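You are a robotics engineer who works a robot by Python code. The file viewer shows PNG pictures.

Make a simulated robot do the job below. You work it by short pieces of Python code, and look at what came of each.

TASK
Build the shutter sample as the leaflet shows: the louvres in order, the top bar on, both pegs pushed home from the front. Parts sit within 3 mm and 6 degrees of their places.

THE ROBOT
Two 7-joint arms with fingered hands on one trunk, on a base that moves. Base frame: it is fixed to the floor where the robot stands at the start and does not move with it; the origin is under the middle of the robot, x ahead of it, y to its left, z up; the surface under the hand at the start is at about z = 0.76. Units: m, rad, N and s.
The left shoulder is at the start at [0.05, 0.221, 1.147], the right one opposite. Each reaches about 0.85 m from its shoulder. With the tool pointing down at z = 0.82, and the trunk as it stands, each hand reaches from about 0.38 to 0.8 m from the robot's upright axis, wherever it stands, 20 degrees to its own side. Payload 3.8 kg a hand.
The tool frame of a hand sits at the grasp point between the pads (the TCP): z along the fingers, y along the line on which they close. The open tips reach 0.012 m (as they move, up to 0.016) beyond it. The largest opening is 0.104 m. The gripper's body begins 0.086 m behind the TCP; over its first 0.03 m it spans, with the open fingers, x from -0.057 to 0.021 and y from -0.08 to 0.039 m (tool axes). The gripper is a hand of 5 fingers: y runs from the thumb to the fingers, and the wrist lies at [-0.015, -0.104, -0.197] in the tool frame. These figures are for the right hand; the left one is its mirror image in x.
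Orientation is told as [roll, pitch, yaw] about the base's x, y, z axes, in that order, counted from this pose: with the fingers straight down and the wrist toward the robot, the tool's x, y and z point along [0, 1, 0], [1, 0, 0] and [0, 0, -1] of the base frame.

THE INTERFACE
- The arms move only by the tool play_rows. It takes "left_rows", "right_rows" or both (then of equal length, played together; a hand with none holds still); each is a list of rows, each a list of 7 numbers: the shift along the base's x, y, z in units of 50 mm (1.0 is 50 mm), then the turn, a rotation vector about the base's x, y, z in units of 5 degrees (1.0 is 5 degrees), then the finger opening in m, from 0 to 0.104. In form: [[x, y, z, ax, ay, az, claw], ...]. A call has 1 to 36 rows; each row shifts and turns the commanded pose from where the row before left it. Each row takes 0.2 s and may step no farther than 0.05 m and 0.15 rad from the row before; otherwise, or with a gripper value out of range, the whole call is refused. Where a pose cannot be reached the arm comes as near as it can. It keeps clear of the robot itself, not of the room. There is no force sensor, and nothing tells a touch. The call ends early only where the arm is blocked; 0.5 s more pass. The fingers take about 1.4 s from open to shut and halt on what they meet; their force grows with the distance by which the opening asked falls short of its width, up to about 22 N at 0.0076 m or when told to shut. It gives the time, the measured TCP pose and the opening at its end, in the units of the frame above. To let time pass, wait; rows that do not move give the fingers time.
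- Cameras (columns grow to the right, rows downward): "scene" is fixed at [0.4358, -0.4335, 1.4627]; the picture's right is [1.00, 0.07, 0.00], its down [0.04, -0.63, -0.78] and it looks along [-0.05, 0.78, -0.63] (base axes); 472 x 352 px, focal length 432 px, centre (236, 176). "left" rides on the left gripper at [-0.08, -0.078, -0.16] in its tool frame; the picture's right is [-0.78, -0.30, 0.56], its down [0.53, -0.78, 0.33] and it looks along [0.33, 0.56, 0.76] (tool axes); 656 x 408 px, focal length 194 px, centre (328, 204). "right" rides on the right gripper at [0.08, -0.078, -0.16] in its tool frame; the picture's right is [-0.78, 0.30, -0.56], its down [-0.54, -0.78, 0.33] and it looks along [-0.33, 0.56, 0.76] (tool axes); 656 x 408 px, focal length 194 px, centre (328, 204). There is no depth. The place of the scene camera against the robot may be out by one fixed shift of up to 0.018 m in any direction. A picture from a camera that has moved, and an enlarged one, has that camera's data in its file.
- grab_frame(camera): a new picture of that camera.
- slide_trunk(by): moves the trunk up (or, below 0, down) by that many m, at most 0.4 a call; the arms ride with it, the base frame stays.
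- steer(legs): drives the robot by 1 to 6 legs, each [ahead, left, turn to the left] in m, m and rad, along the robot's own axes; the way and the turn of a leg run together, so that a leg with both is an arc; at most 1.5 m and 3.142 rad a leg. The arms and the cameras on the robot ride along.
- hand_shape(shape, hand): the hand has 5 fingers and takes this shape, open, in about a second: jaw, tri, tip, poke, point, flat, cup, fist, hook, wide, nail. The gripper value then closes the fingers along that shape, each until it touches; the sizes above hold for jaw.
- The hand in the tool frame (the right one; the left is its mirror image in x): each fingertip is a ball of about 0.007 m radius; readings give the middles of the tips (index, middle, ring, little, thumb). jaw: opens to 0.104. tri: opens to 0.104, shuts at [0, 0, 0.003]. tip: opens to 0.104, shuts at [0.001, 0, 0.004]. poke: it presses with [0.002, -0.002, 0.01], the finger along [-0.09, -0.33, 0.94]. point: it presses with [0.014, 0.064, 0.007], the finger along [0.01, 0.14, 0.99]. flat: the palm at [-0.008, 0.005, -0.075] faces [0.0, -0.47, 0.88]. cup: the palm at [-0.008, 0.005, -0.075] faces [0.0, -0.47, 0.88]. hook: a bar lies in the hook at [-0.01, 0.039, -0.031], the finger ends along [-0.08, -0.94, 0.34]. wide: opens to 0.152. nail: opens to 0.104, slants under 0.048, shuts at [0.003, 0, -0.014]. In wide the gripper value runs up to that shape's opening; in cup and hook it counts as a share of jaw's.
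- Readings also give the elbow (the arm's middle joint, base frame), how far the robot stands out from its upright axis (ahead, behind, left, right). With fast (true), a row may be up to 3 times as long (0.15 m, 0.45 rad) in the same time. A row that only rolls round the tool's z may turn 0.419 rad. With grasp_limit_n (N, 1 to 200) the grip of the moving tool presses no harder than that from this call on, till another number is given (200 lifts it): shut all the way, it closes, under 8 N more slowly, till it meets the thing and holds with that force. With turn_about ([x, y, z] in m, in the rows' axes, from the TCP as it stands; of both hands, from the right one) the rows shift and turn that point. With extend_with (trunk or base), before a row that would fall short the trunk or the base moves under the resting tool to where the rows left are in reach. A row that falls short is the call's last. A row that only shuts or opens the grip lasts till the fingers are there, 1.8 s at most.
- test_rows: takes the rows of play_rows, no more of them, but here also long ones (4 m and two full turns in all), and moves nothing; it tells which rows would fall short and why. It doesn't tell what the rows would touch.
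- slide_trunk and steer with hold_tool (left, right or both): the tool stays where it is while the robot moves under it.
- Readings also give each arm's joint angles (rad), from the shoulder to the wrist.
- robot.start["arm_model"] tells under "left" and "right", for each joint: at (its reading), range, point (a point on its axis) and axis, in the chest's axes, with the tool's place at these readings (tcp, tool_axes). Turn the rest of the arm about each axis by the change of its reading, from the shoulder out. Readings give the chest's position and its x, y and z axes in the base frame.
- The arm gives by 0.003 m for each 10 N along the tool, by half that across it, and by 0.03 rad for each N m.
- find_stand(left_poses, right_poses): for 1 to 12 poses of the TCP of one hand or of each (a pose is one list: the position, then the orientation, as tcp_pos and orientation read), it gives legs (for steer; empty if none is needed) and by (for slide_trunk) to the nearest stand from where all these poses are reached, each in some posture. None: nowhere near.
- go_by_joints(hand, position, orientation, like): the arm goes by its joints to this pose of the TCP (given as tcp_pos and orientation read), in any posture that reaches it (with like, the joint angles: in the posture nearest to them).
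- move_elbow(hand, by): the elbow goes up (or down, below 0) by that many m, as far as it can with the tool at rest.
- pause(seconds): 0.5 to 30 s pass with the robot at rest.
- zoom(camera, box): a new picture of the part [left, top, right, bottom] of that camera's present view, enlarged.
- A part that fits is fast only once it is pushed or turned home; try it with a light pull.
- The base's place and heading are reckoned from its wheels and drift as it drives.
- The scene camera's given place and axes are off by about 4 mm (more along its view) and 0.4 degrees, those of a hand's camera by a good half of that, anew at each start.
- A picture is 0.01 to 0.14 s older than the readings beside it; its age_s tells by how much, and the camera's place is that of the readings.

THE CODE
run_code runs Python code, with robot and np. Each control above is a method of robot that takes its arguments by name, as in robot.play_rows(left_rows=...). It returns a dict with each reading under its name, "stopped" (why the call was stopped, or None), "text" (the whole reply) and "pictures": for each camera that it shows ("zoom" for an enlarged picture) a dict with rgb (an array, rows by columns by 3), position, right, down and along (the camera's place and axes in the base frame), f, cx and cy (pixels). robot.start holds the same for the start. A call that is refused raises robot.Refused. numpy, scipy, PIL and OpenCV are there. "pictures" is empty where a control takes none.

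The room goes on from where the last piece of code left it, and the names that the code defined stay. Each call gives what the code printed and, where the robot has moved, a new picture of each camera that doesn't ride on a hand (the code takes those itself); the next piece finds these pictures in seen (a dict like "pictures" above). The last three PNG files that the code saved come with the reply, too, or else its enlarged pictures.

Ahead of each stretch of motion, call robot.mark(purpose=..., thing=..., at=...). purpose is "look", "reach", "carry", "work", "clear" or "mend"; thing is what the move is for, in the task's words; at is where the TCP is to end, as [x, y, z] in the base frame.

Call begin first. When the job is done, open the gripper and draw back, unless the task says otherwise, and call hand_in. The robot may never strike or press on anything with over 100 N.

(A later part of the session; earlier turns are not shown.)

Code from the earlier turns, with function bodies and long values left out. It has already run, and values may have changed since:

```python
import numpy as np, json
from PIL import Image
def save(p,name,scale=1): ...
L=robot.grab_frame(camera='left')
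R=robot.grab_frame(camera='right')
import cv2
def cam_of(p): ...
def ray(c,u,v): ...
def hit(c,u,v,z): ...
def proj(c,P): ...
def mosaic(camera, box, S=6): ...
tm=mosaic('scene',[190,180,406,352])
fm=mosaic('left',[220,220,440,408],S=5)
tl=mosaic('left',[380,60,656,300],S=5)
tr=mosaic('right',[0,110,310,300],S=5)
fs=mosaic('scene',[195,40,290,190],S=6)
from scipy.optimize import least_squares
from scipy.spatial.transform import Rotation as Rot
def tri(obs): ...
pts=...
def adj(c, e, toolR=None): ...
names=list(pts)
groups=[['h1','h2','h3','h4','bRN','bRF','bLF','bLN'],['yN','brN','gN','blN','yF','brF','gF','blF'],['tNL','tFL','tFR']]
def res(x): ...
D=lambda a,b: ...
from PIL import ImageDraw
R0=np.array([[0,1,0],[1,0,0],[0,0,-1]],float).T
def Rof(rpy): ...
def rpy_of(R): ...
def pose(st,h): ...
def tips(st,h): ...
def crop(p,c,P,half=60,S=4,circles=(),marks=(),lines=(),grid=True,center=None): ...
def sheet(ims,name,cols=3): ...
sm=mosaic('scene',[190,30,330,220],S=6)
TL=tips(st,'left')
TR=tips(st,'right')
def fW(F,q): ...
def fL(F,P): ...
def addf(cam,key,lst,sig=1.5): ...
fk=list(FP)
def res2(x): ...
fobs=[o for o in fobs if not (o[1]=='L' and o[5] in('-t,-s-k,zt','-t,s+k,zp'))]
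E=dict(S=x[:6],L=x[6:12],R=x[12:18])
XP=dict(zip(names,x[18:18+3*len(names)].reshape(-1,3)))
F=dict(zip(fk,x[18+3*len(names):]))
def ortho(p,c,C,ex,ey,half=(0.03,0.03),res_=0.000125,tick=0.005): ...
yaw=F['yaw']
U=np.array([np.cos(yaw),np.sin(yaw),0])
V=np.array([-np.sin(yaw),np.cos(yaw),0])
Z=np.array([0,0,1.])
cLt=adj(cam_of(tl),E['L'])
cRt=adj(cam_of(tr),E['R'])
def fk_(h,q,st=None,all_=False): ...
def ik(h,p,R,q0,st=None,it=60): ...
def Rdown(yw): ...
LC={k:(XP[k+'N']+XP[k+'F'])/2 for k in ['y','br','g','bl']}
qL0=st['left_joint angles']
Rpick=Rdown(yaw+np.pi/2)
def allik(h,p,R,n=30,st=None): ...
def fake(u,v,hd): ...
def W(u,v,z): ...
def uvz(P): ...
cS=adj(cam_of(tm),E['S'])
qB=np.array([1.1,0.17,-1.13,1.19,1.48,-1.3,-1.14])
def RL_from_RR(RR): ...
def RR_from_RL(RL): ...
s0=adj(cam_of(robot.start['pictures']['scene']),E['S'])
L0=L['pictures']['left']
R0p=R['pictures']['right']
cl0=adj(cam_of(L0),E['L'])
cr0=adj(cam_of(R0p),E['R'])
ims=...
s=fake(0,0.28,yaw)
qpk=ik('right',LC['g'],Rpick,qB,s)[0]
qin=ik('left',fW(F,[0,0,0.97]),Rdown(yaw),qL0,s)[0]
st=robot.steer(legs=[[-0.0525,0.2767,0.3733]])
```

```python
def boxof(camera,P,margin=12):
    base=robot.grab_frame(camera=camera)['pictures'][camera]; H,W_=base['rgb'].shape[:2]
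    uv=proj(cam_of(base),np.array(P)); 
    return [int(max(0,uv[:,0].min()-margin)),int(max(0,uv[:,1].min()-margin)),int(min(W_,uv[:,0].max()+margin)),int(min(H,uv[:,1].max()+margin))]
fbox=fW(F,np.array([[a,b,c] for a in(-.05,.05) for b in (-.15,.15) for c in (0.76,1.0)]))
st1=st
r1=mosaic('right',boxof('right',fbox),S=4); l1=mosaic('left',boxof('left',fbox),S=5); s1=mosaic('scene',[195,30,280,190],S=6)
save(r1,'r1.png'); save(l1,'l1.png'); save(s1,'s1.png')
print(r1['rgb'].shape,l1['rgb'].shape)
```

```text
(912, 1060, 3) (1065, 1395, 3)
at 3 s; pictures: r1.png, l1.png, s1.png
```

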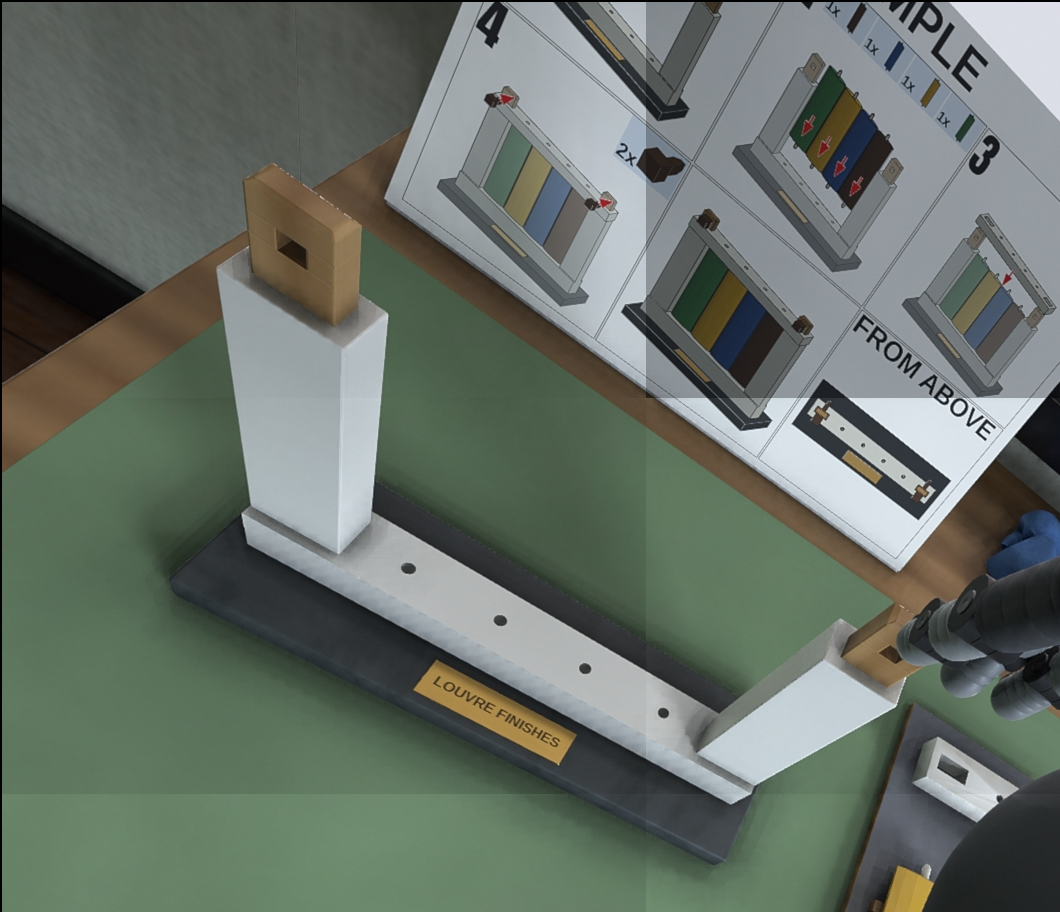

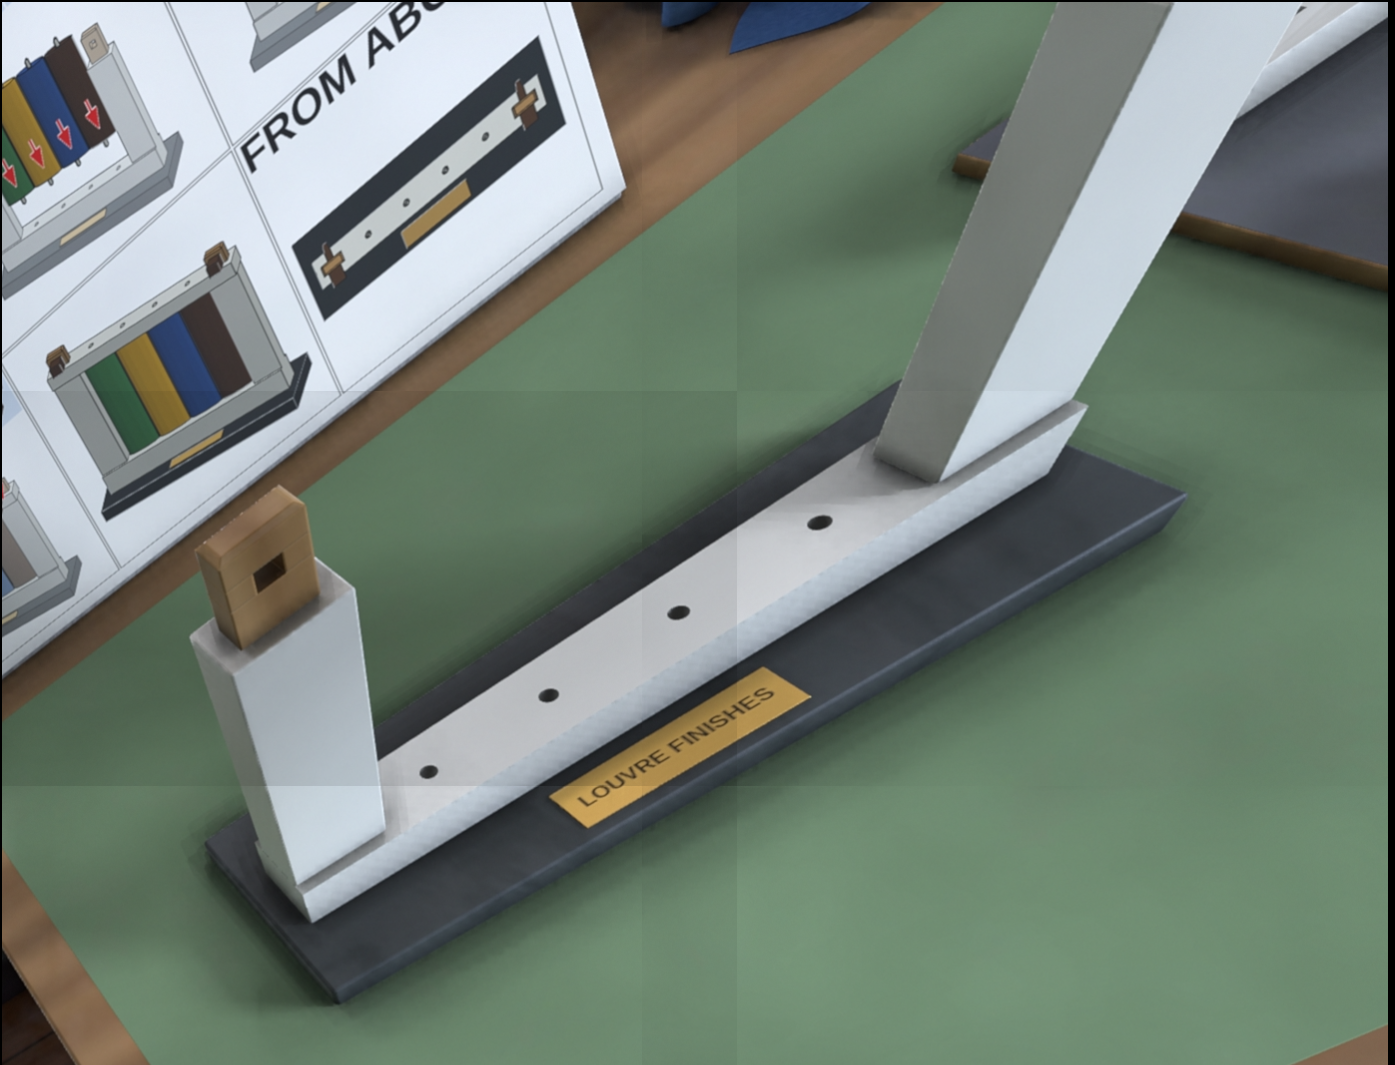

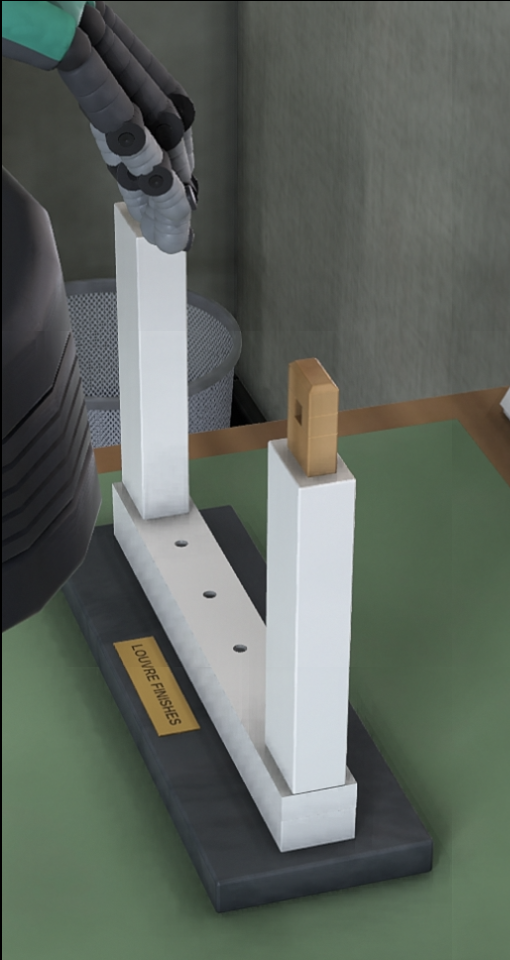

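```python
def blob(p,uv,r=16):
    g=np.asarray(p['rgb']).astype(float).mean(2); x0,y0=int(uv[0])-r,int(uv[1])-r
    w=g[y0:y0+2*r+1,x0:x0+2*r+1]; bg=np.median(np.r_[w[0],w[-1],w[:,0],w[:,-1]])
    m=(w<bg*0.72).astype(np.uint8); n,lab=cv2.connectedComponents(m); k=lab[r,r]
    if k==0: k=np.argmax(np.bincount(lab.ravel())[1:])+1
    ys,xs=np.nonzero(lab==k); return (x0+xs.mean()+.5,y0+ys.mean()+.5)
# general bundle: views and observations
VIEWS={}; OBS=[]
def view(name,p,key,epoch,posekey=None): VIEWS[name]=dict(c=cam_of(p),key=key,epoch=epoch,pk=posekey or name,p=p)
def ob(v,kind,e,uv,sig=1.5): OBS.append((v,kind,(compile(e,'e','eval') if kind=='F' else e),np.array(uv,float),sig,str(e)))
view('tm',tm,'S',1);view('fs',fs,'S',1);view('sm',sm,'S',1);view('s1',s1,'S',1)
view('tl',tl,'L',0,'L0');view('fm',fm,'L',0,'L0');view('tr',tr,'R',0,'R0');view('r1',r1,'R',1);view('l1',l1,'L',1)
for k,o in pts.items():
    for c,uv in o.items():
        v={'S':'tm','L':'tl','R':'tr'}[c]
        if k[0]=='h': uv=blob(VIEWS[v]['p'],uv)
        ob(v,'P',k,uv,0.7 if k[0]=='h' else 2.0)
for cam,key,e,uv,sig,es in fobs:
    v='fm' if key=='L' else 'fs'
    if es.startswith('0,'): uv=blob(fm,uv); sig=0.7
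    ob(v,'F',es,uv,sig)
ob('sm','K0',TL[0],(489,238),3);ob('sm','K0',TL[4],(163,217.5),3);ob('sm','K0',TR[4],(128,940.5),4)
HN=['0,1.5*p,zr','0,.5*p,zr','0,-.5*p,zr','0,-1.5*p,zr']
for v,l in dict(r1=[(408,568),(500,620),(585,668),(663,713)],l1=[(428,772),(548,695),(678,612),(819,522)],s1=[(181,543),(209,594),(240,648)]).items():
    for e,uv in zip(HN,l): ob(v,'F',e,blob(VIEWS[v]['p'],uv,r=18 if v=='l1' else 12),0.7)
for e,uv in [('-b,s+a,zp',(217,267)),('-b,s-a,zp',(342,349)),('b,s-a,zp',(388,316)),('-b,s-a,zr',(339,554)),('-b,s+a,zr',(251,505)),('-c,l,zr',(242,513)),('-c,l,zb',(247,543)),('-t,s-k,zp',(334,326)),('-t,s+k,zp',(252,273)),('-t,s+hw,zh1',(275,227)),('-t,s-hw,zh1',(307,248)),('-t,s-hw,zh0',(307.5,270)),('-t,s+hw,zh0',(277,251)),('-b,-s+a,zr',(698,753)),('-b,-s+a,zp',(829,664)),('b,-s+a,zp',(840,619)),('-b,-s-a,zp',(896,705)),('-c,-l,zb',(732,804))]: ob('r1','F',e,uv,2)
for e,uv in [('b,s+a,zp',(191,637)),('-b,s+a,zp',(233,675)),('-b,s-a,zp',(355,589)),('-b,s+a,zr',(297,884)),('-b,s-a,zr',(385,831)),('-c,l,zb',(314,922)),('-c,l,zr',(303,895)),('-t,s+k,zp',(242,650)),('-t,s-k,zp',(320,595)),('-t,s+hw,zh1',(253,573)),('-t,s-hw,zh1',(283,552)),('-t,s-hw,zh0',(287,574)),('-t,s+hw,zh0',(257,595)),('-b,-s+a,zr',(940,482)),('b,-s+a,zr',(874,455)),('-c,-l,zr',(1088,406)),('-c,-l,zb',(1049,473))]: ob('l1','F',e,uv,2)
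for e,uv in [('-b,s+a,zp',(114.5,204)),('-b,s-a,zr',(143,520)),('b,s-a,zr',(189,513)),('-c,l,zr',(112,484)),('-b,-s-a,zr',(296,793)),('b,-s-a,zr',(346,784)),('c,-l,zr',(356,783))]: ob('s1','F',e,uv,2)
PAR={('E',k):E[k].copy() for k in E}; PAR['odo']=np.zeros(3)
for k in names: PAR[('P',k)]=XP[k].copy()
PAR['F']=np.array([F[k] for k in fk])
def odoT(o):
    Rz=Rot.from_euler('z',o[2]).as_matrix(); c0=np.array([0.4,0.4,0]); return Rz,c0-Rz@c0+np.array([o[0],o[1],0])
def vcam(name,P=None):
    P=P or PAR; w=VIEWS[name]; c=adj(w['c'],P[('E',w['key'])]+(P.get(('N',w['pk']),0)))
    if w['epoch']==0:
        Rz,t=odoT(P['odo']); c=dict(c); c.update(o=Rz@c['o']+t,r=Rz@c['r'],d=Rz@c['d'],a=Rz@c['a'])
    return c
def bundle(verbose=True):
    global F,XP,E,yaw,U,V
    for n,w in VIEWS.items():
        if w['key']!='S' and ('N',w['pk']) not in PAR: PAR[('N',w['pk'])]=np.zeros(6)
    keys=list(PAR); sz=np.cumsum([0]+[len(PAR[k]) for k in keys])
    byv={}
    for o in OBS: byv.setdefault(o[0],[]).append(o)
    def rr(x,det=False):
        P={k:x[sz[i]:sz[i+1]] for i,k in enumerate(keys)}; Fd=dict(zip(fk,P['F'])); r=[]; Rz,t=odoT(P['odo']); dd=[]
        for v,l in byv.items():
            c=vcam(v,P); X=np.zeros((len(l),3))
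            fi=[i for i,o in enumerate(l) if o[1]=='F']
            if fi: X[fi]=fW(Fd,np.array([eval(l[i][2],{},Fd) for i in fi]))
            for i,o in enumerate(l):
                if o[1]=='P': X[i]=P[('P',o[2])]
                elif o[1]=='K0': X[i]=Rz@o[2]+t
                elif o[1]=='K1': X[i]=o[2]
            e=proj(c,X)-np.array([o[3] for o in l]); r.append((e/np.array([o[4] for o in l])[:,None]).ravel())
            if det: dd+=[(v,o[5],ee,o[4]) for o,ee in zip(l,e)]
        if det: return dd
        r.append(P[('E','S')]/np.array([.011]*3+[.006]*3))
        for k in keys:
            if k[0]=='E' and k[1]!='S': r.append(P[k]/np.array([.002]*3+[.003]*3))
            if k[0]=='N': r.append(P[k]/np.array([.0004]*3+[.001]*3))
        r.append(P['odo']/np.array([.01,.01,.02]))
        for g in groups:
            zs=np.array([P[('P',k)][2] for k in g]); r.append((zs-zs.mean())/0.0003)
        return np.concatenate(r)
    so=least_squares(rr,np.concatenate([PAR[k] for k in keys]),x_scale=0.001,loss='soft_l1',f_scale=2,max_nfev=15)
    sd=np.sqrt(np.diag(np.linalg.inv(so.jac.T@so.jac)))
    for i,k in enumerate(keys): PAR[k]=so.x[sz[i]:sz[i+1]].copy()
    SD={k:sd[sz[i]:sz[i+1]] for i,k in enumerate(keys)}
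    F=dict(zip(fk,[float(v) for v in PAR['F']])); XP={k[1]:PAR[k] for k in keys if k[0]=='P'}; E={k:PAR[('E',k)] for k in 'SLR'}
    yaw=F['yaw']; U=np.array([np.cos(yaw),np.sin(yaw),0]); V=np.array([-np.sin(yaw),np.cos(yaw),0])
    if verbose:
        print('cost',so.cost,len(so.fun))
        for k in keys:
            if k[0] in 'EN' or k=='odo': print(k,PAR[k],SD[k])
        print({k:(round(F[k],4),round(float(s_),4)) for k,s_ in zip(fk,SD['F'])})
        for v,e,ee,sg in rr(so.x,True):
            if np.abs(ee).max()>2*sg: print('  out',v,e,ee)
bundle()
LC={k:(XP[k+'N']+XP[k+'F'])/2 for k in ['y','br','g','bl']}
for k in LC:
    d=XP[k+'F']-XP[k+'N']; print(k,LC[k],uvz(LC[k]),np.degrees(np.arctan2(d[1],d[0])),np.linalg.norm(d))
print(XP['tNL'],XP['h1'])
```

```text
cost 70.83131176277911 450
('E', 'S') [ 0.0054 -0.0107 -0.0003  0.0044 -0.0035 -0.0078] [0.0028 0.0019 0.0046 0.0012 0.0019 0.0017]
('E', 'L') [-0.0001 -0.0009  0.0018  0.0001  0.0005  0.001 ] [0.0012 0.0013 0.0011 0.0014 0.0012 0.0015]
('E', 'R') [ 0.0002 -0.001   0.0008  0.0014  0.0029  0.0017] [0.0014 0.0011 0.0008 0.0019 0.0016 0.0018]
odo [-0.0013  0.0021  0.0057] [0.0014 0.002  0.0018]
('N', 'L0') [-0.0001 -0.0002  0.0002  0.0004 -0.0012 -0.0005] [0.0004 0.0004 0.0004 0.0009 0.001  0.0009]
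('N', 'R0') [-0.      0.0002 -0.0001 -0.0004 -0.0002 -0.0001] [0.0004 0.0004 0.0004 0.0009 0.0009 0.0009]
('N', 'r1') [ 0.     -0.0002  0.0002  0.0006  0.0005  0.0003] [0.0004 0.0004 0.0004 0.001  0.001  0.0009]
('N', 'l1') [ 0.0001  0.0002 -0.0002 -0.0003  0.0013  0.0006] [0.0004 0.0004 0.0004 0.0009 0.0011 0.001 ]
{'x': (0.3552, 0.0012), 'y': (0.5836, 0.0014), 'yaw': (0.3815, 0.0022), 'zr': (0.8113, 0.0021), 'zb': (0.7814, 0.0022), 'z0': (0.765, 0.0024), 'zp': (0.96, 0.0014), 'zt': (0.9972, 0.0013), 'zh0': (0.9783, 0.0014), 'zh1': (0.9863, 0.0013), 'p': (0.0477, 0.0002), 's': (0.1174, 0.0006), 'a': (0.0193, 0.0002), 'b': (0.0115, 0.0001), 'c': (0.0167, 0.0002), 'l': (0.137, 0.0007), 't': (0.0059, 0.0001), 'k': (0.0127, 0.0001), 'hw': (0.0045, 0.0001), 'bl': (0.1486, 0.001), 'bf': (0.0486, 0.0005), 'bb': (0.0485, 0.0011)}
  out tl tFL [-1.8728 -4.0719]
  out tr bRN [-2.4771  6.205 ]
  out r1 -b,-s+a,zp [-5.1807 -3.8887]
y [0.3909 0.295  0.7842] [0.4726 0.1283 0.7842] 21.907428364682005 0.17050375714663038
br [0.4187 0.2257 0.7842] [0.4726 0.0536 0.7842] 22.112394755262976 0.17069119287167522
g [0.4466 0.1564 0.7842] [ 0.4727 -0.0211  0.7842] 22.112956599688466 0.17101228223652548
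bl [0.4744 0.0874 0.7842] [ 0.4728 -0.0955  0.7842] 22.069847786324306 0.17135649894919183
[0.2881 0.2987 0.7704] [0.5474 0.3178 0.7967]
at 3 s; pictures: none, as the robot has not moved
```

```python
Rpick=Rdown(yaw+np.pi/2+np.radians(0.2))
HP=np.array([[0.006,0.066,0.011],[-0.05,0.066,-0.012],[0,-0.067,0.011],[0.1,-0.08,-0.16],[-0.058,0.04,-0.09],[0.024,-0.08,-0.1],[0,0,0]])
q0=np.array(st['right_joint angles'])
for zt in (0.9,1.0):
  for qq in (qB,[1.45,0.22,-1.7,1.19,-1.12,0.99,1.93]):
    r=ik('right',np.r_[LC['g'][:2],zt],Rpick,qq,st); print(zt,r[0].round(2),r[1],r[2])
    for t in np.linspace(0,1,9):
        p,Rr=fk_('right',q0+(r[0]-q0)*t,st); H=uvz(p+HP@Rr.T); print('   ',uvz(p).round(2),'min z',H[:,2].min().round(2),'max u',H[:,0].max().round(2),'max v',H[:,1].max().round(2))
```

```text
0.9 [ 1.03  1.12 -0.84  1.6   1.91 -1.46 -1.24] 2.261077911046461e-06 0.5492940265259068
    [0.43 0.31 1.06] min z 1.05 max u 0.5 max v 0.42
    [0.36 0.37 1.06] min z 1.02 max u 0.44 max v 0.4
    [0.34 0.41 1.15] min z 1.07 max u 0.46 max v 0.45
    [0.42 0.38 1.27] min z 1.16 max u 0.55 max v 0.44
    [0.57 0.28 1.3 ] min z 1.19 max u 0.6 max v 0.35
    [0.69 0.15 1.21] min z 1.09 max u 0.72 max v 0.23
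    [0.7  0.04 1.06] min z 1.02 max u 0.73 max v 0.12
    [ 0.61 -0.01  0.93] min z 0.9 max u 0.65 max v 0.06
    [ 0.47 -0.02  0.9 ] min z 0.89 max u 0.53 max v 0.05
0.9 [ 1.49  1.21 -1.44  1.6  -1.03  1.3   1.83] 1.348651065265096e-06 0.7104478644909789
    [0.43 0.31 1.06] min z 1.05 max u 0.5 max v 0.42
    [0.45 0.29 1.04] min z 1.02 max u 0.51 max v 0.36
    [0.48 0.27 1.02] min z 0.98 max u 0.53 max v 0.32
    [0.5  0.23 1.  ] min z 0.95 max u 0.57 max v 0.28
    [0.52 0.18 0.98] min z 0.92 max u 0.57 max v 0.22
    [0.52 0.12 0.95] min z 0.9 max u 0.58 max v 0.16
    [0.52 0.07 0.93] min z 0.89 max u 0.57 max v 0.14
    [0.5  0.02 0.91] min z 0.89 max u 0.53 max v 0.1
    [ 0.47 -0.02  0.9 ] min z 0.89 max u 0.53 max v 0.05
1.0 [ 1.32  1.15 -0.93  1.6   2.01 -1.59 -1.12] 3.38185956778531e-06 0.41456910887373755
    [0.43 0.31 1.06] min z 1.05 max u 0.5 max v 0.42
    [0.37 0.38 1.07] min z 1.03 max u 0.44 max v 0.4
    [0.34 0.41 1.17] min z 1.09 max u 0.45 max v 0.45
    [0.42 0.38 1.3 ] min z 1.2 max u 0.54 max v 0.44
    [0.57 0.28 1.35] min z 1.24 max u 0.59 max v 0.35
    [0.69 0.14 1.28] min z 1.15 max u 0.71 max v 0.22
    [0.7  0.03 1.14] min z 1.09 max u 0.73 max v 0.11
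    [ 0.61 -0.01  1.02] min z 1.0 max u 0.65 max v 0.05
    [ 0.47 -0.02  1.  ] min z 0.99 max u 0.53 max v 0.05
1.0 [ 1.74  1.21 -1.46  1.6  -0.96  1.46  1.95] 2.0207327498546284e-06 0.5465600817732141
    [0.43 0.31 1.06] min z 1.05 max u 0.5 max v 0.42
    [0.46 0.29 1.05] min z 1.03 max u 0.52 max v 0.36
    [0.48 0.26 1.04] min z 1.01 max u 0.52 max v 0.31
    [0.51 0.21 1.03] min z 0.99 max u 0.56 max v 0.27
    [0.52 0.16 1.02] min z 0.97 max u 0.56 max v 0.2
    [0.53 0.11 1.01] min z 0.96 max u 0.58 max v 0.14
    [0.52 0.05 1.  ] min z 0.96 max u 0.57 max v 0.13
    [0.49 0.01 1.  ] min z 0.97 max u 0.53 max v 0.09
    [ 0.47 -0.02  1.  ] min z 0.99 max u 0.53 max v 0.05
at 3 s; pictures: none, as the robot has not moved
```

```python
from scipy.spatial.transform import Slerp
def bez(Pts,t):
    P=[np.asarray(p,float)[None,:]*np.ones((len(t),1)) for p in Pts]
    while len(P)>1: P=[(1-t)[:,None]*a+t[:,None]*b for a,b in zip(P[:-1],P[1:])]
    return P[0]
def sstep(t,a,b): x=np.clip((t-a)/(b-a),0,1); return x*x*(3-2*x)
def path(ctrl,Ra,Rb,oa,ob_,rot=(0,1),op=(0,1),N=400):
    t=np.linspace(0,1,N); P=bez(ctrl,t); rv=Rot.from_matrix(Rb@Ra.T).as_rotvec()
    x=np.clip((t-rot[0])/(rot[1]-rot[0]),0,1); k=x if rot==(0,1) else 0.5*x+0.5*sstep(t,*rot)
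    Rs=Rot.from_rotvec(k[:,None]*rv)*Rot.from_matrix(Ra)
    return P,Rs,oa+(ob_-oa)*sstep(t,*op)
def timed(pa,vmax=0.04,wmax=0.13,n=None,v0=0.35,v1=0.2,acc=0.3):
    P,Rs,O=pa
    c=np.maximum(np.linalg.norm(np.diff(P,axis=0),axis=1)/vmax,(Rs[1:]*Rs[:-1].inv()).magnitude()/wmax)+1e-9
    S=np.r_[0,np.cumsum(c)]; Sm=(S[1:]+S[:-1])/2
    sp=np.minimum(1,np.minimum(np.sqrt(v0**2+2*acc*Sm),np.sqrt(v1**2+2*acc*(S[-1]-Sm))))
    T=np.r_[0,np.cumsum(c/sp)]; m=max(1,int(np.ceil(T[-1])))
    if n is not None: m=max(m,n)
    idx=np.interp(np.linspace(0,T[-1],m+1),T,np.arange(len(P)))
    Pn=np.stack([np.interp(idx,np.arange(len(P)),P[:,i]) for i in range(3)],1); Rn=Slerp(np.arange(len(P)),Rs)(np.clip(idx,0,len(P)-1)); On=np.interp(idx,np.arange(len(P)),O)
    return [[*map(float,(Pn[i+1]-Pn[i])/0.05),*map(float,(Rn[i+1]*Rn[i].inv()).as_rotvec()/np.radians(5)),float(np.clip(On[i+1],0,0.104))] for i in range(m)]
def still(o,n=1): return [[0,0,0,0,0,0,float(o)] for _ in range(n)]
def pad(a,b):
    n=max(len(a),len(b)); return a+still(a[-1][6],n-len(a)),b+still(b[-1][6],n-len(b))
def show(st,hs=('left','right')):
    print('t',st['time'],'stopped',st['stopped'],'chest',st['chest position'],'base',st['robot x, y, heading'])
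    for h in hs:
        p,Rr=pose(st,h); print(h,'uvz',uvz(p),'rpy_rel',np.degrees(Rot.from_matrix(Rot.from_euler('z',-yaw).as_matrix()@Rr@R0.T).as_euler('xyz')).round(2),'open',st[h+'_opening'],'q',st[h+'_joint angles'],'elbow',uvz(st[h+'_elbow']).round(2))
        print('    tips',st[h+'_fingertips'])
def mk(purpose,thing,at): robot.mark(purpose=purpose,thing=thing,at=[round(float(v),4) for v in at])
mk('reach','green louvre',LC['g'])
st=robot.hand_shape(shape='tri',hand='right'); show(st,['right'])
p,Rr=pose(st,'right')
rows=timed(path([p,W(0.43,0.15,1.06),W(0.45,0.0,1.02)],Rr,Rdown(yaw+np.radians(45)),0.104,0.06),v1=0.5)
print(len(rows)); print(robot.test_rows(right_rows=rows)['text'])
```

```text
t 3.4 stopped None chest [-0.089, 0.2566, 1.1519] base [-0.099, 0.2561, 0.361]
right uvz [0.4325 0.3127 1.0645] rpy_rel [ 0.    0.   -1.23] open 0.1024 q [1.792, 0.305, -1.297, 1.974, -2.046, 1.841, -1.614] elbow [ 0.33 -0.02  1.18]
    tips [[0.0089, 0.0584, 0.0028], [-0.0091, 0.0589, 0.004], [-0.0259, -0.008, -0.0528], [-0.0372, -0.009, -0.0569], [0.0002, -0.0589, 0.0022]]
10
right hand would fall short: row 9, 10 (row 9: joint 7 at its end (1 is at the shoulder); short by 0.023 m and 0.07 rad; another posture of the arm reaches the last pose; with extend_with the robot looks for a place from which the rows are in reach)
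right fingertips at the last pose, as now bent (base frame): [[0.431, 0.225, 1.017], [0.448, 0.219, 1.016], [0.436, 0.151, 1.072], [0.447, 0.145, 1.077], [0.393, 0.114, 1.018]]
at 3 s; pictures: scene
```

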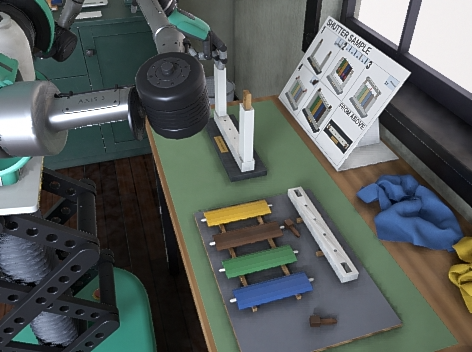

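```python
p,Rr=pose(st,'right')
rows=timed(path([p,W(0.43,0.15,1.06),W(0.45,0.0,1.03)],Rr,Rdown(yaw+np.radians(25)),0.104,0.06),v1=0.5)
t=robot.test_rows(right_rows=rows)['text']; print(t)
if 'short' not in t:
    mk('reach','green louvre',LC['g'])
    st=robot.play_rows(right_rows=rows); show(st,['right'])
    tgt=np.r_[LC['g'][:2],0.96]
    r=ik('right',tgt,Rpick,qB,st); print(r)
    try:
        st=robot.go_by_joints(hand='right',position=[float(v) for v in tgt],orientation=[float(v) for v in rpy_of(Rpick)],like=[float(v) for v in r[0]]); show(st,['right'])
    except robot.Refused as e: print('refused',e)
```

```text
every row is in reach
right fingertips at the last pose, as now bent (base frame): [[0.449, 0.217, 1.027], [0.463, 0.205, 1.026], [0.429, 0.145, 1.082], [0.437, 0.136, 1.087], [0.376, 0.125, 1.028]]
t 5.9 stopped None chest [-0.0887, 0.2564, 1.1515] base [-0.099, 0.2561, 0.361]
right uvz [0.4496 0.0018 1.0292] rpy_rel [ 0.11  0.   25.13] open 0.0627 q [1.527, 1.473, -1.122, 2.185, -1.6, 1.171, -2.862] elbow [ 0.1  -0.24  1.15]
    tips [[0.0088, 0.0369, 0.0036], [-0.0092, 0.0364, 0.004], [-0.0253, -0.0072, -0.0553], [-0.0362, -0.0079, -0.0622], [0.0002, -0.0394, 0.0033]]
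(array([ 1.2053,  1.1403, -0.8906,  1.6073,  1.9706, -1.5401, -1.1633]), np.float64(2.888779928511262e-06), np.float64(0.46700943590095356), array([ 0.2415, -0.1289,  1.0929]))
t 10.7 stopped None chest [-0.0886, 0.2566, 1.1517] base [-0.099, 0.2561, 0.361]
right uvz [ 0.4735 -0.0203  0.9593] rpy_rel [ 0.11 -0.   90.22] open 0.0614 q [1.15, 1.126, -0.819, 1.613, 1.946, -1.562, -1.154] elbow [ 0.18 -0.21  1.09]
    tips [[0.0088, 0.0369, 0.0036], [-0.0092, 0.0364, 0.004], [-0.025, -0.0072, -0.0557], [-0.0368, -0.0081, -0.0607], [-0.0002, -0.038, 0.0028]]
at 11 s; pictures: scene
```

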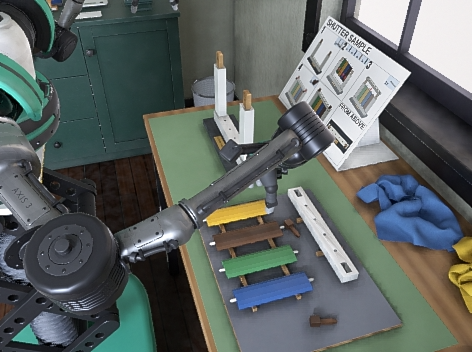

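```python
def ccam(p,key): return adj(cam_of(p),E[key])
r2=mosaic('right',boxof('right',[XP[k] for k in ['yN','yF','blN','blF','bLF','bRF','tNL']]+list(fbox)),S=4)
c=ccam(r2,'R'); im=Image.fromarray(r2['rgb']); d=ImageDraw.Draw(im)
for k in XP:
    q=proj(c,XP[k]); d.ellipse([q[0]-2,q[1]-2,q[0]+2,q[1]+2],fill=(255,0,0))
print(im.size); im.save('r2.png')
```

```text
(1112, 1376)
at 11 s; pictures: r2.png
```

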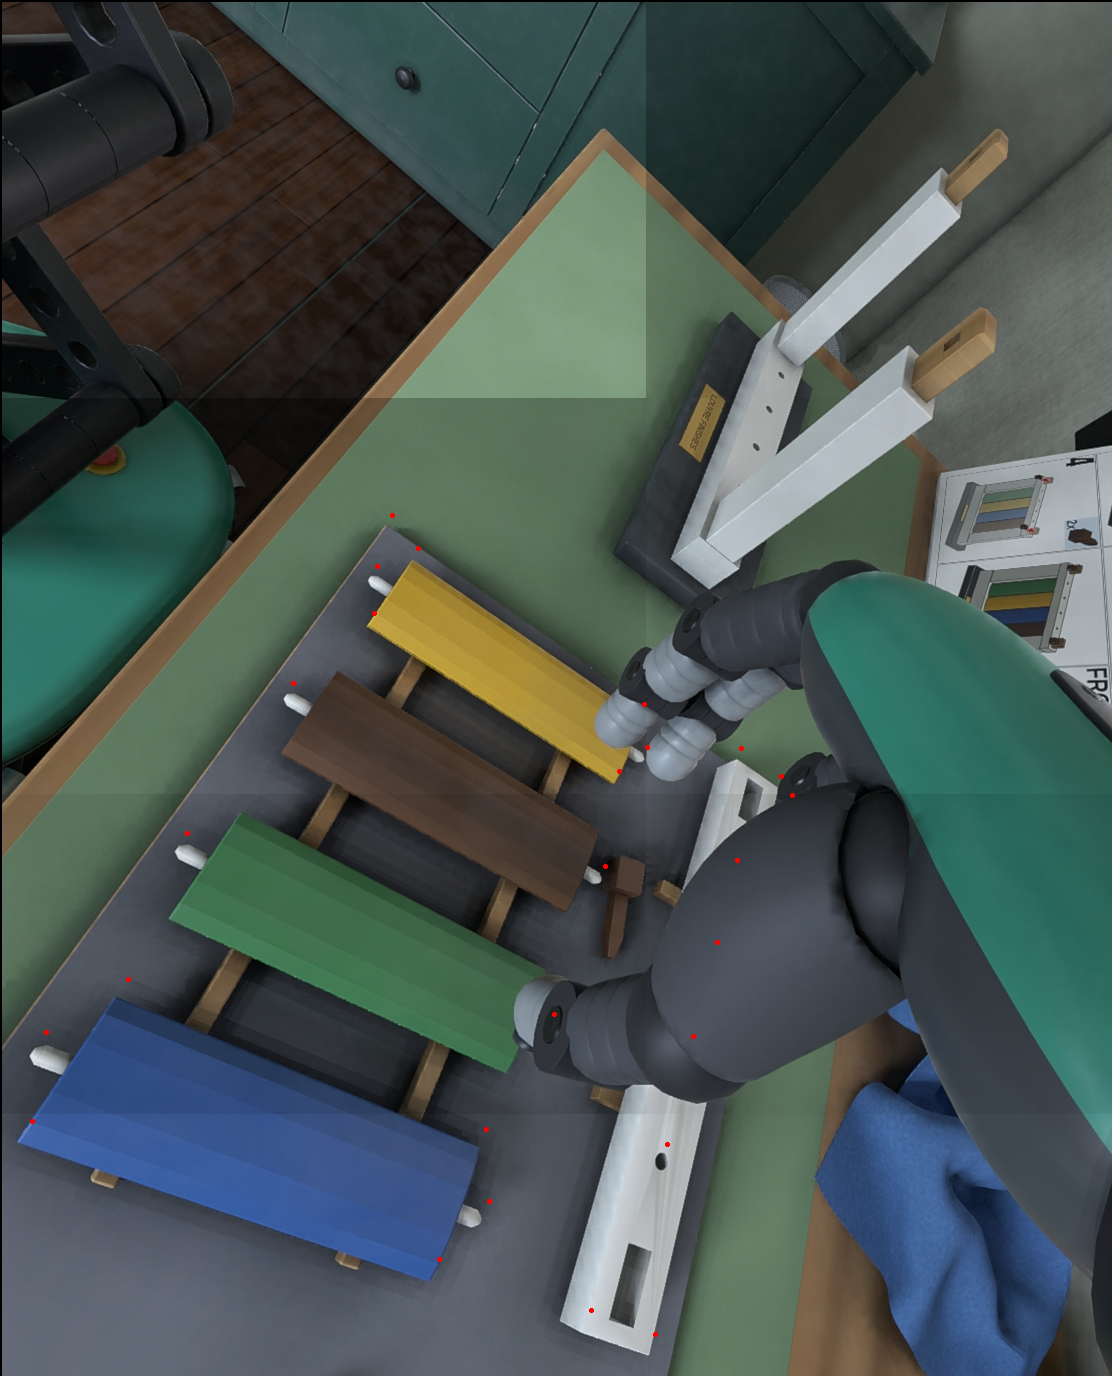

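```python
view('r2',r2,'R',1)
for k,uv in dict(tNL=(388,525),y_NL=(412,561),y_NR=(367,627),y_FR=(614,783),yN=(370,580),brN=(285,699),gN=(177,851),blN=(32,1054),bl_NL=(116,997),bl_NR=(18,1141),bl_FL=(479,1147),bl_FR=(430,1281),blF=(480,1219),brF=(600,879),yF=(643,759),bRN=(580,1331),bRF=(649,1355),bLN=(738,759)).items(): ob('r2','P',k,uv,2)
ob('r2','P','h4',blob(r2,(660,1161)),0.7)
for e,uv in zip(HN,[(781,375),(769,409),(756,447)]): ob('r2','F',e,blob(r2,uv,8),0.7)
for e,uv in [('-b,-s+a,zp',(908,346)),('b,-s-a,zp',(932,415)),('-b,s+a,zp',(943,169)),('b,s-a,zp',(960,216)),('-c,-l,zb',(672,558)),('c,-l,zb',(711,589)),('c,-l,zr',(739,569)),('-bf,bl,zb',(733,312))]: ob('r2','F',e,uv,2)
bundle()
LC={k:(XP[k+'N']+XP[k+'F'])/2 for k in ['y','br','g','bl']}
for k in LC:
    d=XP[k+'F']-XP[k+'N']; print(k,LC[k],uvz(LC[k]),np.degrees(np.arctan2(d[1],d[0])),np.linalg.norm(d))
print(XP['tNL'],XP['h1'])
```

```text
cost 83.92920806388335 516
('E', 'S') [ 0.0073 -0.0072 -0.0104  0.0038 -0.0032 -0.0077] [0.0018 0.0015 0.0023 0.0012 0.0016 0.0012]
('E', 'L') [-0.002   0.0004  0.0017 -0.0003  0.0002  0.0004] [0.0011 0.0012 0.0009 0.0013 0.0011 0.0014]
('E', 'R') [ 0.0009 -0.0006  0.0002  0.0036  0.0029  0.0012] [0.0011 0.0008 0.0008 0.0015 0.0013 0.0015]
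odo [ 0.001  -0.0019  0.0044] [0.0007 0.0014 0.0014]
('N', 'L0') [-0.0001 -0.0002  0.0002  0.0002 -0.0012 -0.0007] [0.0004 0.0004 0.0004 0.0009 0.001  0.001 ]
('N', 'R0') [-0.0002  0.0003 -0.     -0.0009 -0.0005 -0.0001] [0.0004 0.0004 0.0004 0.001  0.0009 0.0009]
('N', 'r1') [ 0.     -0.0001  0.0003 -0.0001  0.0003  0.0005] [0.0004 0.0004 0.0004 0.0009 0.0009 0.0009]
('N', 'l1') [ 0.0001  0.0002 -0.0002 -0.0003  0.0012  0.0008] [0.0004 0.0004 0.0004 0.0009 0.001  0.001 ]
('N', 'r2') [ 0.0002 -0.0002 -0.0003  0.0017  0.0004 -0.0003] [0.0004 0.0004 0.0004 0.0012 0.0009 0.0009]
{'x': (0.3573, 0.0006), 'y': (0.5844, 0.0009), 'yaw': (0.3814, 0.0016), 'zr': (0.807, 0.0016), 'zb': (0.777, 0.0017), 'z0': (0.7603, 0.002), 'zp': (0.9575, 0.0012), 'zt': (0.9951, 0.0012), 'zh0': (0.9759, 0.0012), 'zh1': (0.984, 0.0012), 'p': (0.0483, 0.0002), 's': (0.1188, 0.0004), 'a': (0.0195, 0.0001), 'b': (0.0117, 0.0001), 'c': (0.017, 0.0002), 'l': (0.1386, 0.0004), 't': (0.0059, 0.0001), 'k': (0.0128, 0.0001), 'hw': (0.0045, 0.0001), 'bl': (0.1501, 0.0008), 'bf': (0.0491, 0.0005), 'bb': (0.049, 0.0011)}
  out tl tFL [-1.9388 -4.0862]
  out tr bRN [-2.5419  6.9512]
  out fs -bf,-bl,zb [ 0.0175 -3.0414]
  out sm [0.3685 0.0524 1.0633] [ 0.7547 -8.0494]
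  out r1 -b,-s+a,zp [-5.5843 -4.0507]
y [0.3934 0.2925 0.7799] [0.474  0.125  0.7799] 21.94346032099082 0.17238681899708141
br [0.4214 0.2224 0.7799] [0.4739 0.0495 0.7799] 22.162374659747456 0.17252140324267445
g [0.4496 0.1524 0.7799] [ 0.474  -0.026   0.7799] 22.127159143461196 0.17284647757502675
bl [0.4777 0.0826 0.7799] [ 0.4741 -0.1012  0.7799] 22.131289637210692 0.1731202182883544
[0.2894 0.2963 0.7661] [0.5516 0.3156 0.7926]
at 11 s; pictures: none, as the robot has not moved
```

```python
def Rleft(relyaw,tilt):
    Rb=Rdown(yaw+np.radians(relyaw)); return Rb@Rot.from_euler('y',np.radians(tilt)).as_matrix()
RLh=Rleft(-55,30); print('left z',uvz(RLh[:,2]),'x',uvz(RLh[:,0]))
RRh=RR_from_RL(Rleft(-55,0)); pRh=W(0.44,0.19,0.93)
def leftgrip(C,RL,axis=Z,d=0.018): return C+axis*(0.074-d)-0.004*RL[:,2]
pLh=leftgrip(pRh,RLh)
print(ik('right',pRh,RRh,st['right_joint angles'],st)); a=ik('left',pLh,RLh,st['left_joint angles'],st); print(a)
for v in (1.5,-0.5): print(ik('left',leftgrip(fW(F,[0,v*F['p'],F['zr']+0.074]),Rleft(0,30)),Rleft(0,30),a[0],st))
print(ik('left',leftgrip(fW(F,[0,-1.5*F['p'],F['zr']+0.074]),Rleft(0,10)),Rleft(0,10),a[0],st))
```

```text
left z [ 0.4096  0.2868 -0.866 ] x [0.7094 0.4967 0.5   ]
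(array([ 0.4006,  0.4474, -0.2222,  1.546 ,  2.0303, -1.3682,  0.1391]), np.float64(4.150234671065109e-06), np.float64(0.6389506499702076), array([ 0.1585, -0.0154,  0.8964]))
(array([ 1.7003,  0.3299, -1.4966,  2.0796,  0.8004, -1.4924,  0.6371]), np.float64(8.250285286355031e-06), np.float64(0.4337005424723457), array([0.1143, 0.6403, 1.1451]))
(array([ 1.718 ,  0.818 , -1.657 ,  1.9399,  0.7488, -1.6309,  0.9725]), np.float64(3.2984855435642383e-06), np.float64(0.37625307095873617), array([0.0093, 0.7357, 1.1451]))
(array([ 1.8525,  0.4989, -1.8032,  1.7937,  0.8933, -1.6577,  1.1552]), np.float64(3.17294409075894e-06), np.float64(0.34946298745793225), array([0.0812, 0.6789, 1.1774]))
(array([ 1.7083,  0.5823, -1.5904,  1.8339,  0.8966, -1.5107,  1.2419]), np.float64(2.261400711571475e-06), np.float64(0.49644827975140604), array([0.0659, 0.696 , 1.1447]))
at 11 s; pictures: none, as the robot has not moved
```

```python
mk('reach','green louvre',LC['g'])
st=robot.hand_shape(shape='tri',hand='left')
pLw=pLh+0.075*Z+0.05*V
p,Rr=pose(st,'left'); lrows=timed(path([p,W(0.40,0.45,1.08),pLw],Rr,RLh,0.102,0.045))
p,Rr=pose(st,'right'); g=LC['g']+0.0006*Z
rrows=timed(path([p,g+0.06*Z,g],Rr,Rpick,0.057,0.057),n=len(lrows),v1=0.1)
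lrows,rrows=pad(lrows,rrows)
t=robot.test_rows(left_rows=lrows,right_rows=rrows)['text']; print(len(lrows),t)
if 'short' not in t:
    st=robot.play_rows(left_rows=lrows,right_rows=rrows); show(st); print(uvz(g))
    r3=mosaic('right',boxof('right',[g+a*U+b*V for a in(-.09,.09) for b in (-.05,.05)]),S=3); save(r3,'r3.png')
```

```text
14 left hand would fall short: row 13, 14 (row 13: joint 2 at its end (1 is at the shoulder); short by 0.005 m and 0.017 rad; another posture of the arm reaches the last pose; with extend_with the robot looks for a place from which the rows are in reach)
left fingertips at the last pose, as now bent (base frame): [[0.363, 0.349, 1.058], [0.373, 0.361, 1.066], [0.309, 0.385, 1.124], [0.312, 0.393, 1.131], [0.269, 0.419, 1.064]]
right fingertips at the last pose, as now bent (base frame): [[0.427, 0.183, 0.777], [0.444, 0.189, 0.777], [0.475, 0.155, 0.836], [0.487, 0.158, 0.842], [0.464, 0.117, 0.778]]
at 12 s; pictures: scene
```

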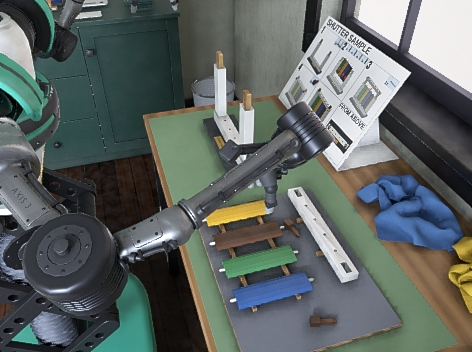

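```python
def track(h,rows,st,q0=None,pR=None):
    q=np.array(st[h+'_joint angles'] if q0 is None else q0); p,Rr=pose(st,h) if pR is None else pR; out=[]
    for r in rows:
        p=p+np.array(r[:3])*0.05; Rr=Rot.from_rotvec(np.radians(5)*np.array(r[3:6])).as_matrix()@Rr
        for _ in range(4):
            pos,Rt,P,A=fk_(h,q,st,True); e=np.r_[p-pos,Rot.from_matrix(Rr@Rt.T).as_rotvec()]
            J=np.vstack([np.cross(A,pos-P).T,A.T]); q=q+np.linalg.pinv(J)@e
        out.append(q.copy())
    return np.array(out)
print(track('left',lrows,st).round(2))
for (hu,hv,hz,ly,tl_) in [(0.44,0.19,0.93,-55,30),(0.42,0.25,0.93,-55,30),(0.42,0.25,0.90,-55,30),(0.42,0.25,0.90,-70,30),(0.44,0.22,0.90,-70,30),(0.42,0.28,0.92,-65,30)]:
    RL=Rleft(ly,tl_); pl=leftgrip(W(hu,hv,hz),RL); p,Rr=pose(st,'left')
    rows=timed(path([p,W(0.40,0.45,1.08),pl+0.06*Z+0.03*V],Rr,RL,0.102,0.045))+timed(path([pl+0.06*Z+0.03*V,pl+0.05*Z,pl],RL,RL,.045,.045))
    print((hu,hv,hz,ly),robot.test_rows(left_rows=rows)['text'].split('\n')[0][:150],track('left',rows,st)[-1].round(2))
```

```text
[[ 0.37  0.95  0.6   2.16  1.14 -1.94  0.16]
 [ 0.39  0.95  0.54  2.24  1.15 -1.93  0.2 ]
 [ 0.43  0.97  0.45  2.32  1.17 -1.9   0.25]
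 [ 0.5   1.01  0.31  2.38  1.18 -1.87  0.31]
 [ 0.63  1.04  0.13  2.43  1.18 -1.82  0.37]
 [ 0.81  1.05 -0.11  2.46  1.16 -1.8   0.43]
 [ 0.99  0.97 -0.33  2.47  1.1  -1.83  0.45]
 [ 1.11  0.86 -0.5   2.46  1.03 -1.86  0.46]
 [ 1.2   0.74 -0.64  2.43  0.95 -1.89  0.45]
 [ 1.27  0.63 -0.76  2.38  0.88 -1.89  0.42]
 [ 1.32  0.52 -0.86  2.32  0.83 -1.88  0.39]
 [ 1.37  0.43 -0.94  2.25  0.79 -1.85  0.35]
 [ 1.39  0.37 -0.99  2.2   0.76 -1.83  0.32]
 [ 1.41  0.34 -1.01  2.16  0.75 -1.81  0.3 ]]
(0.44, 0.19, 0.93, -55) left hand would fall short: row 13, 14, 15, 16, 17 (row 13: joint 1, 2 at its end (1 is at the shoulder); short by 0.026 m and 0.052 rad; another post [ 1.33  0.25 -1.21  2.08  0.56 -1.7   0.38]
(0.42, 0.25, 0.93, -55) left hand would fall short: row 15, 16 (row 15: joint 1, 2 at its end (1 is at the shoulder); short by 0.008 m and 0.0 rad; another posture of the arm [ 1.24  0.44 -1.13  2.29  0.58 -1.74  0.35]
(0.42, 0.25, 0.9, -55) left hand would fall short: row 15, 16 (row 15: joint 1, 2 at its end (1 is at the shoulder); short by 0.01 m and 0.0 rad; another posture of the arm  [ 1.16  0.45 -1.17  2.3   0.49 -1.69  0.34]
(0.42, 0.25, 0.9, -70) every row is in reach [ 1.04  0.53 -1.03  2.33  0.6  -1.52  0.03]
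(0.44, 0.22, 0.9, -70) left hand would fall short: row 16, 17 (row 16: joint 1, 2 at its end (1 is at the shoulder); short by 0.004 m and 0.0 rad; another posture of the arm [ 1.1   0.43 -1.07  2.21  0.59 -1.5   0.03]
(0.42, 0.28, 0.92, -65) every row is in reach [ 1.07  0.59 -0.97  2.39  0.65 -1.59  0.09]
at 12 s; pictures: scene
```

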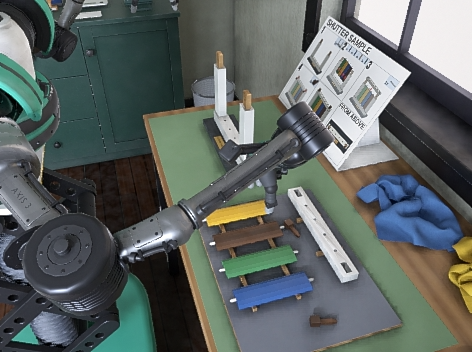

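```python
HY=-62; pRh=W(0.43,0.215,0.92); RLh=Rleft(HY,30); RRh=RR_from_RL(Rleft(HY,0)); pLh=leftgrip(pRh,RLh); pLw=pLh+0.08*Z+0.045*V
qw=ik('left',pLw,RLh,[1.4,0.5,-1.2,2.1,0.8,-1.6,0.4],st,it=15); print(qw, uvz(pLw))
print(ik('left',pLh,RLh,qw[0],st,it=15)); print(ik('right',pRh,RRh,st['right_joint angles'],st))
q0=np.array(st['left_joint angles']); HPL=HP*np.array([-1,1,1])
for t in np.linspace(0,1,9):
    p,Rr=fk_('left',q0+(qw[0]-q0)*t,st); H=uvz(p+HPL@Rr.T); print('   ',uvz(p).round(2),'min z',H[:,2].min().round(2),'max u',H[:,0].max().round(2))
```

```text
(array([ 1.6475,  0.5901, -1.206 ,  2.2634,  0.9991, -1.5235,  0.3542]), np.float64(2.2842290370858782e-05), np.float64(0.2498212837128304), array([0.0624, 0.6987, 1.1403])) [0.4282 0.2591 1.0595]
(array([ 1.6045,  0.4721, -1.4474,  2.2052,  0.7718, -1.4244,  0.4975]), np.float64(4.373169325918455e-06), np.float64(0.30805200616553696), array([0.0872, 0.6728, 1.1207]))
(array([ 0.2672,  0.4347, -0.2143,  1.6929,  1.9679, -1.1912,  0.1546]), np.float64(6.771009772825859e-06), np.float64(0.8159021580778385), array([ 0.1255, -0.0244,  0.8845]))
    [0.41 0.7  1.08] min z 1.07 max u 0.47
    [0.44 0.64 1.08] min z 1.06 max u 0.51
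    [0.47 0.58 1.08] min z 1.06 max u 0.54
    [0.48 0.51 1.09] min z 1.07 max u 0.56
    [0.48 0.45 1.1 ] min z 1.08 max u 0.56
    [0.48 0.38 1.1 ] min z 1.08 max u 0.56
    [0.46 0.33 1.09] min z 1.08 max u 0.54
    [0.45 0.29 1.08] min z 1.07 max u 0.51
    [0.43 0.26 1.06] min z 1.05 max u 0.49
at 12 s; pictures: none, as the robot has not moved
```

```python
mk('reach','green louvre (left hand to the hand-over)',pLw)
st=robot.go_by_joints(hand='left',position=[float(v) for v in pLw],orientation=[float(v) for v in rpy_of(RLh)],like=[float(v) for v in qw[0]]); show(st,['left'])
p,Rr=pose(st,'right'); g=LC['g']+0.0006*Z
mk('reach','green louvre',g)
rrows=timed(path([p,g+0.06*Z,g],Rr,Rpick,0.057,0.057),v1=0.1)
lrows=[[0,0,0,0,0,0,float(o)] for o in np.linspace(0.09,0.045,len(rrows))]
st=robot.play_rows(left_rows=lrows,right_rows=rrows); show(st); print(uvz(g))
r3=mosaic('right',boxof('right',[g+a*U+b*V for a in(-.09,.09) for b in (-.05,.05)]),S=3); save(r3,'r3.png')
```

```text
t 14.9 stopped None chest [-0.0891, 0.2563, 1.1521] base [-0.0989, 0.2562, 0.361]
left uvz [0.4284 0.259  1.0593] rpy_rel [ 30.08   0.06 -62.13] open 0.1022 q [1.623, 0.579, -1.187, 2.267, 0.986, -1.543, 0.346] elbow [0.32 0.62 1.14]
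    tips [[-0.0084, 0.0578, 0.0024], [0.0093, 0.0594, 0.004], [0.0255, -0.0076, -0.0557], [0.0362, -0.009, -0.0609], [-0.0005, -0.06, 0.0019]]
t 16.7 stopped None chest [-0.0882, 0.2567, 1.1527] base [-0.099, 0.2561, 0.361]
left uvz [0.4285 0.259  1.0594] rpy_rel [ 30.08   0.06 -62.19] open 0.0488 q [1.62, 0.581, -1.187, 2.267, 0.984, -1.541, 0.346] elbow [0.32 0.62 1.14]
    tips [[-0.0088, 0.03, 0.0045], [0.0095, 0.0296, 0.0034], [0.0255, -0.0076, -0.0557], [0.0362, -0.009, -0.0609], [0.0004, -0.0331, 0.0033]]
right uvz [ 0.4739 -0.0254  0.781 ] rpy_rel [ 0.11  0.   90.1 ] open 0.0575 q [0.89, 1.035, -0.929, 1.438, 1.848, -1.292, -1.436] elbow [ 0.17 -0.19  1.04]
    tips [[0.0085, 0.0342, 0.0044], [-0.0095, 0.0345, 0.0034], [-0.025, -0.0072, -0.0557], [-0.0363, -0.0076, -0.0621], [-0.0003, -0.0356, 0.0026]]
[ 0.474  -0.026   0.7805]
at 17 s; pictures: scene, r3.png
```

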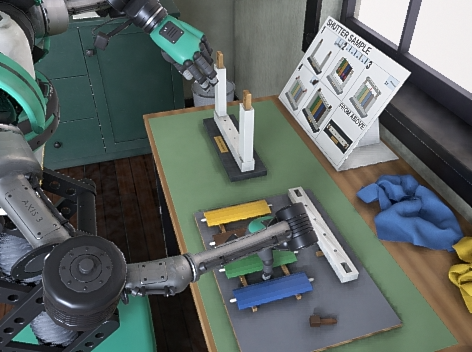

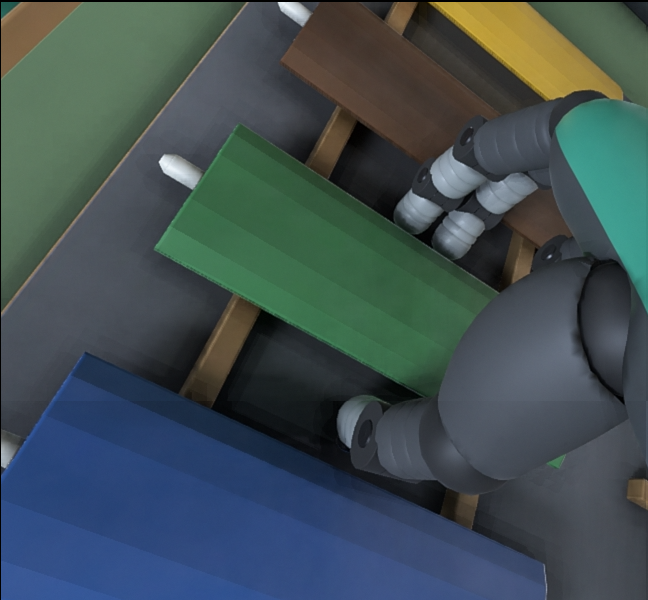

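```python
r3=mosaic('right',boxof('right',[g+a*U+b*V for a in(-.09,.09) for b in (-.1,.1)]),S=4)
c=ccam(r3,'R'); im=Image.fromarray(r3['rgb']); d=ImageDraw.Draw(im)
for k in XP:
    q=proj(c,XP[k]); d.ellipse([q[0]-2,q[1]-2,q[0]+2,q[1]+2],fill=(255,0,0))
for k in LC:
  for a in (-.074,.074):
    for b in (-.023,.023):
        q=proj(c,LC[k]+a*U+b*V); d.ellipse([q[0]-2,q[1]-2,q[0]+2,q[1]+2],fill=(255,0,255))
for q in tips(st,'right'):
    q=proj(c,q); d.ellipse([q[0]-2,q[1]-2,q[0]+2,q[1]+2],fill=(0,255,255))
print(im.size); im.save('r3.png')
```

```text
(1128, 1176)
at 17 s; pictures: r3.png
```

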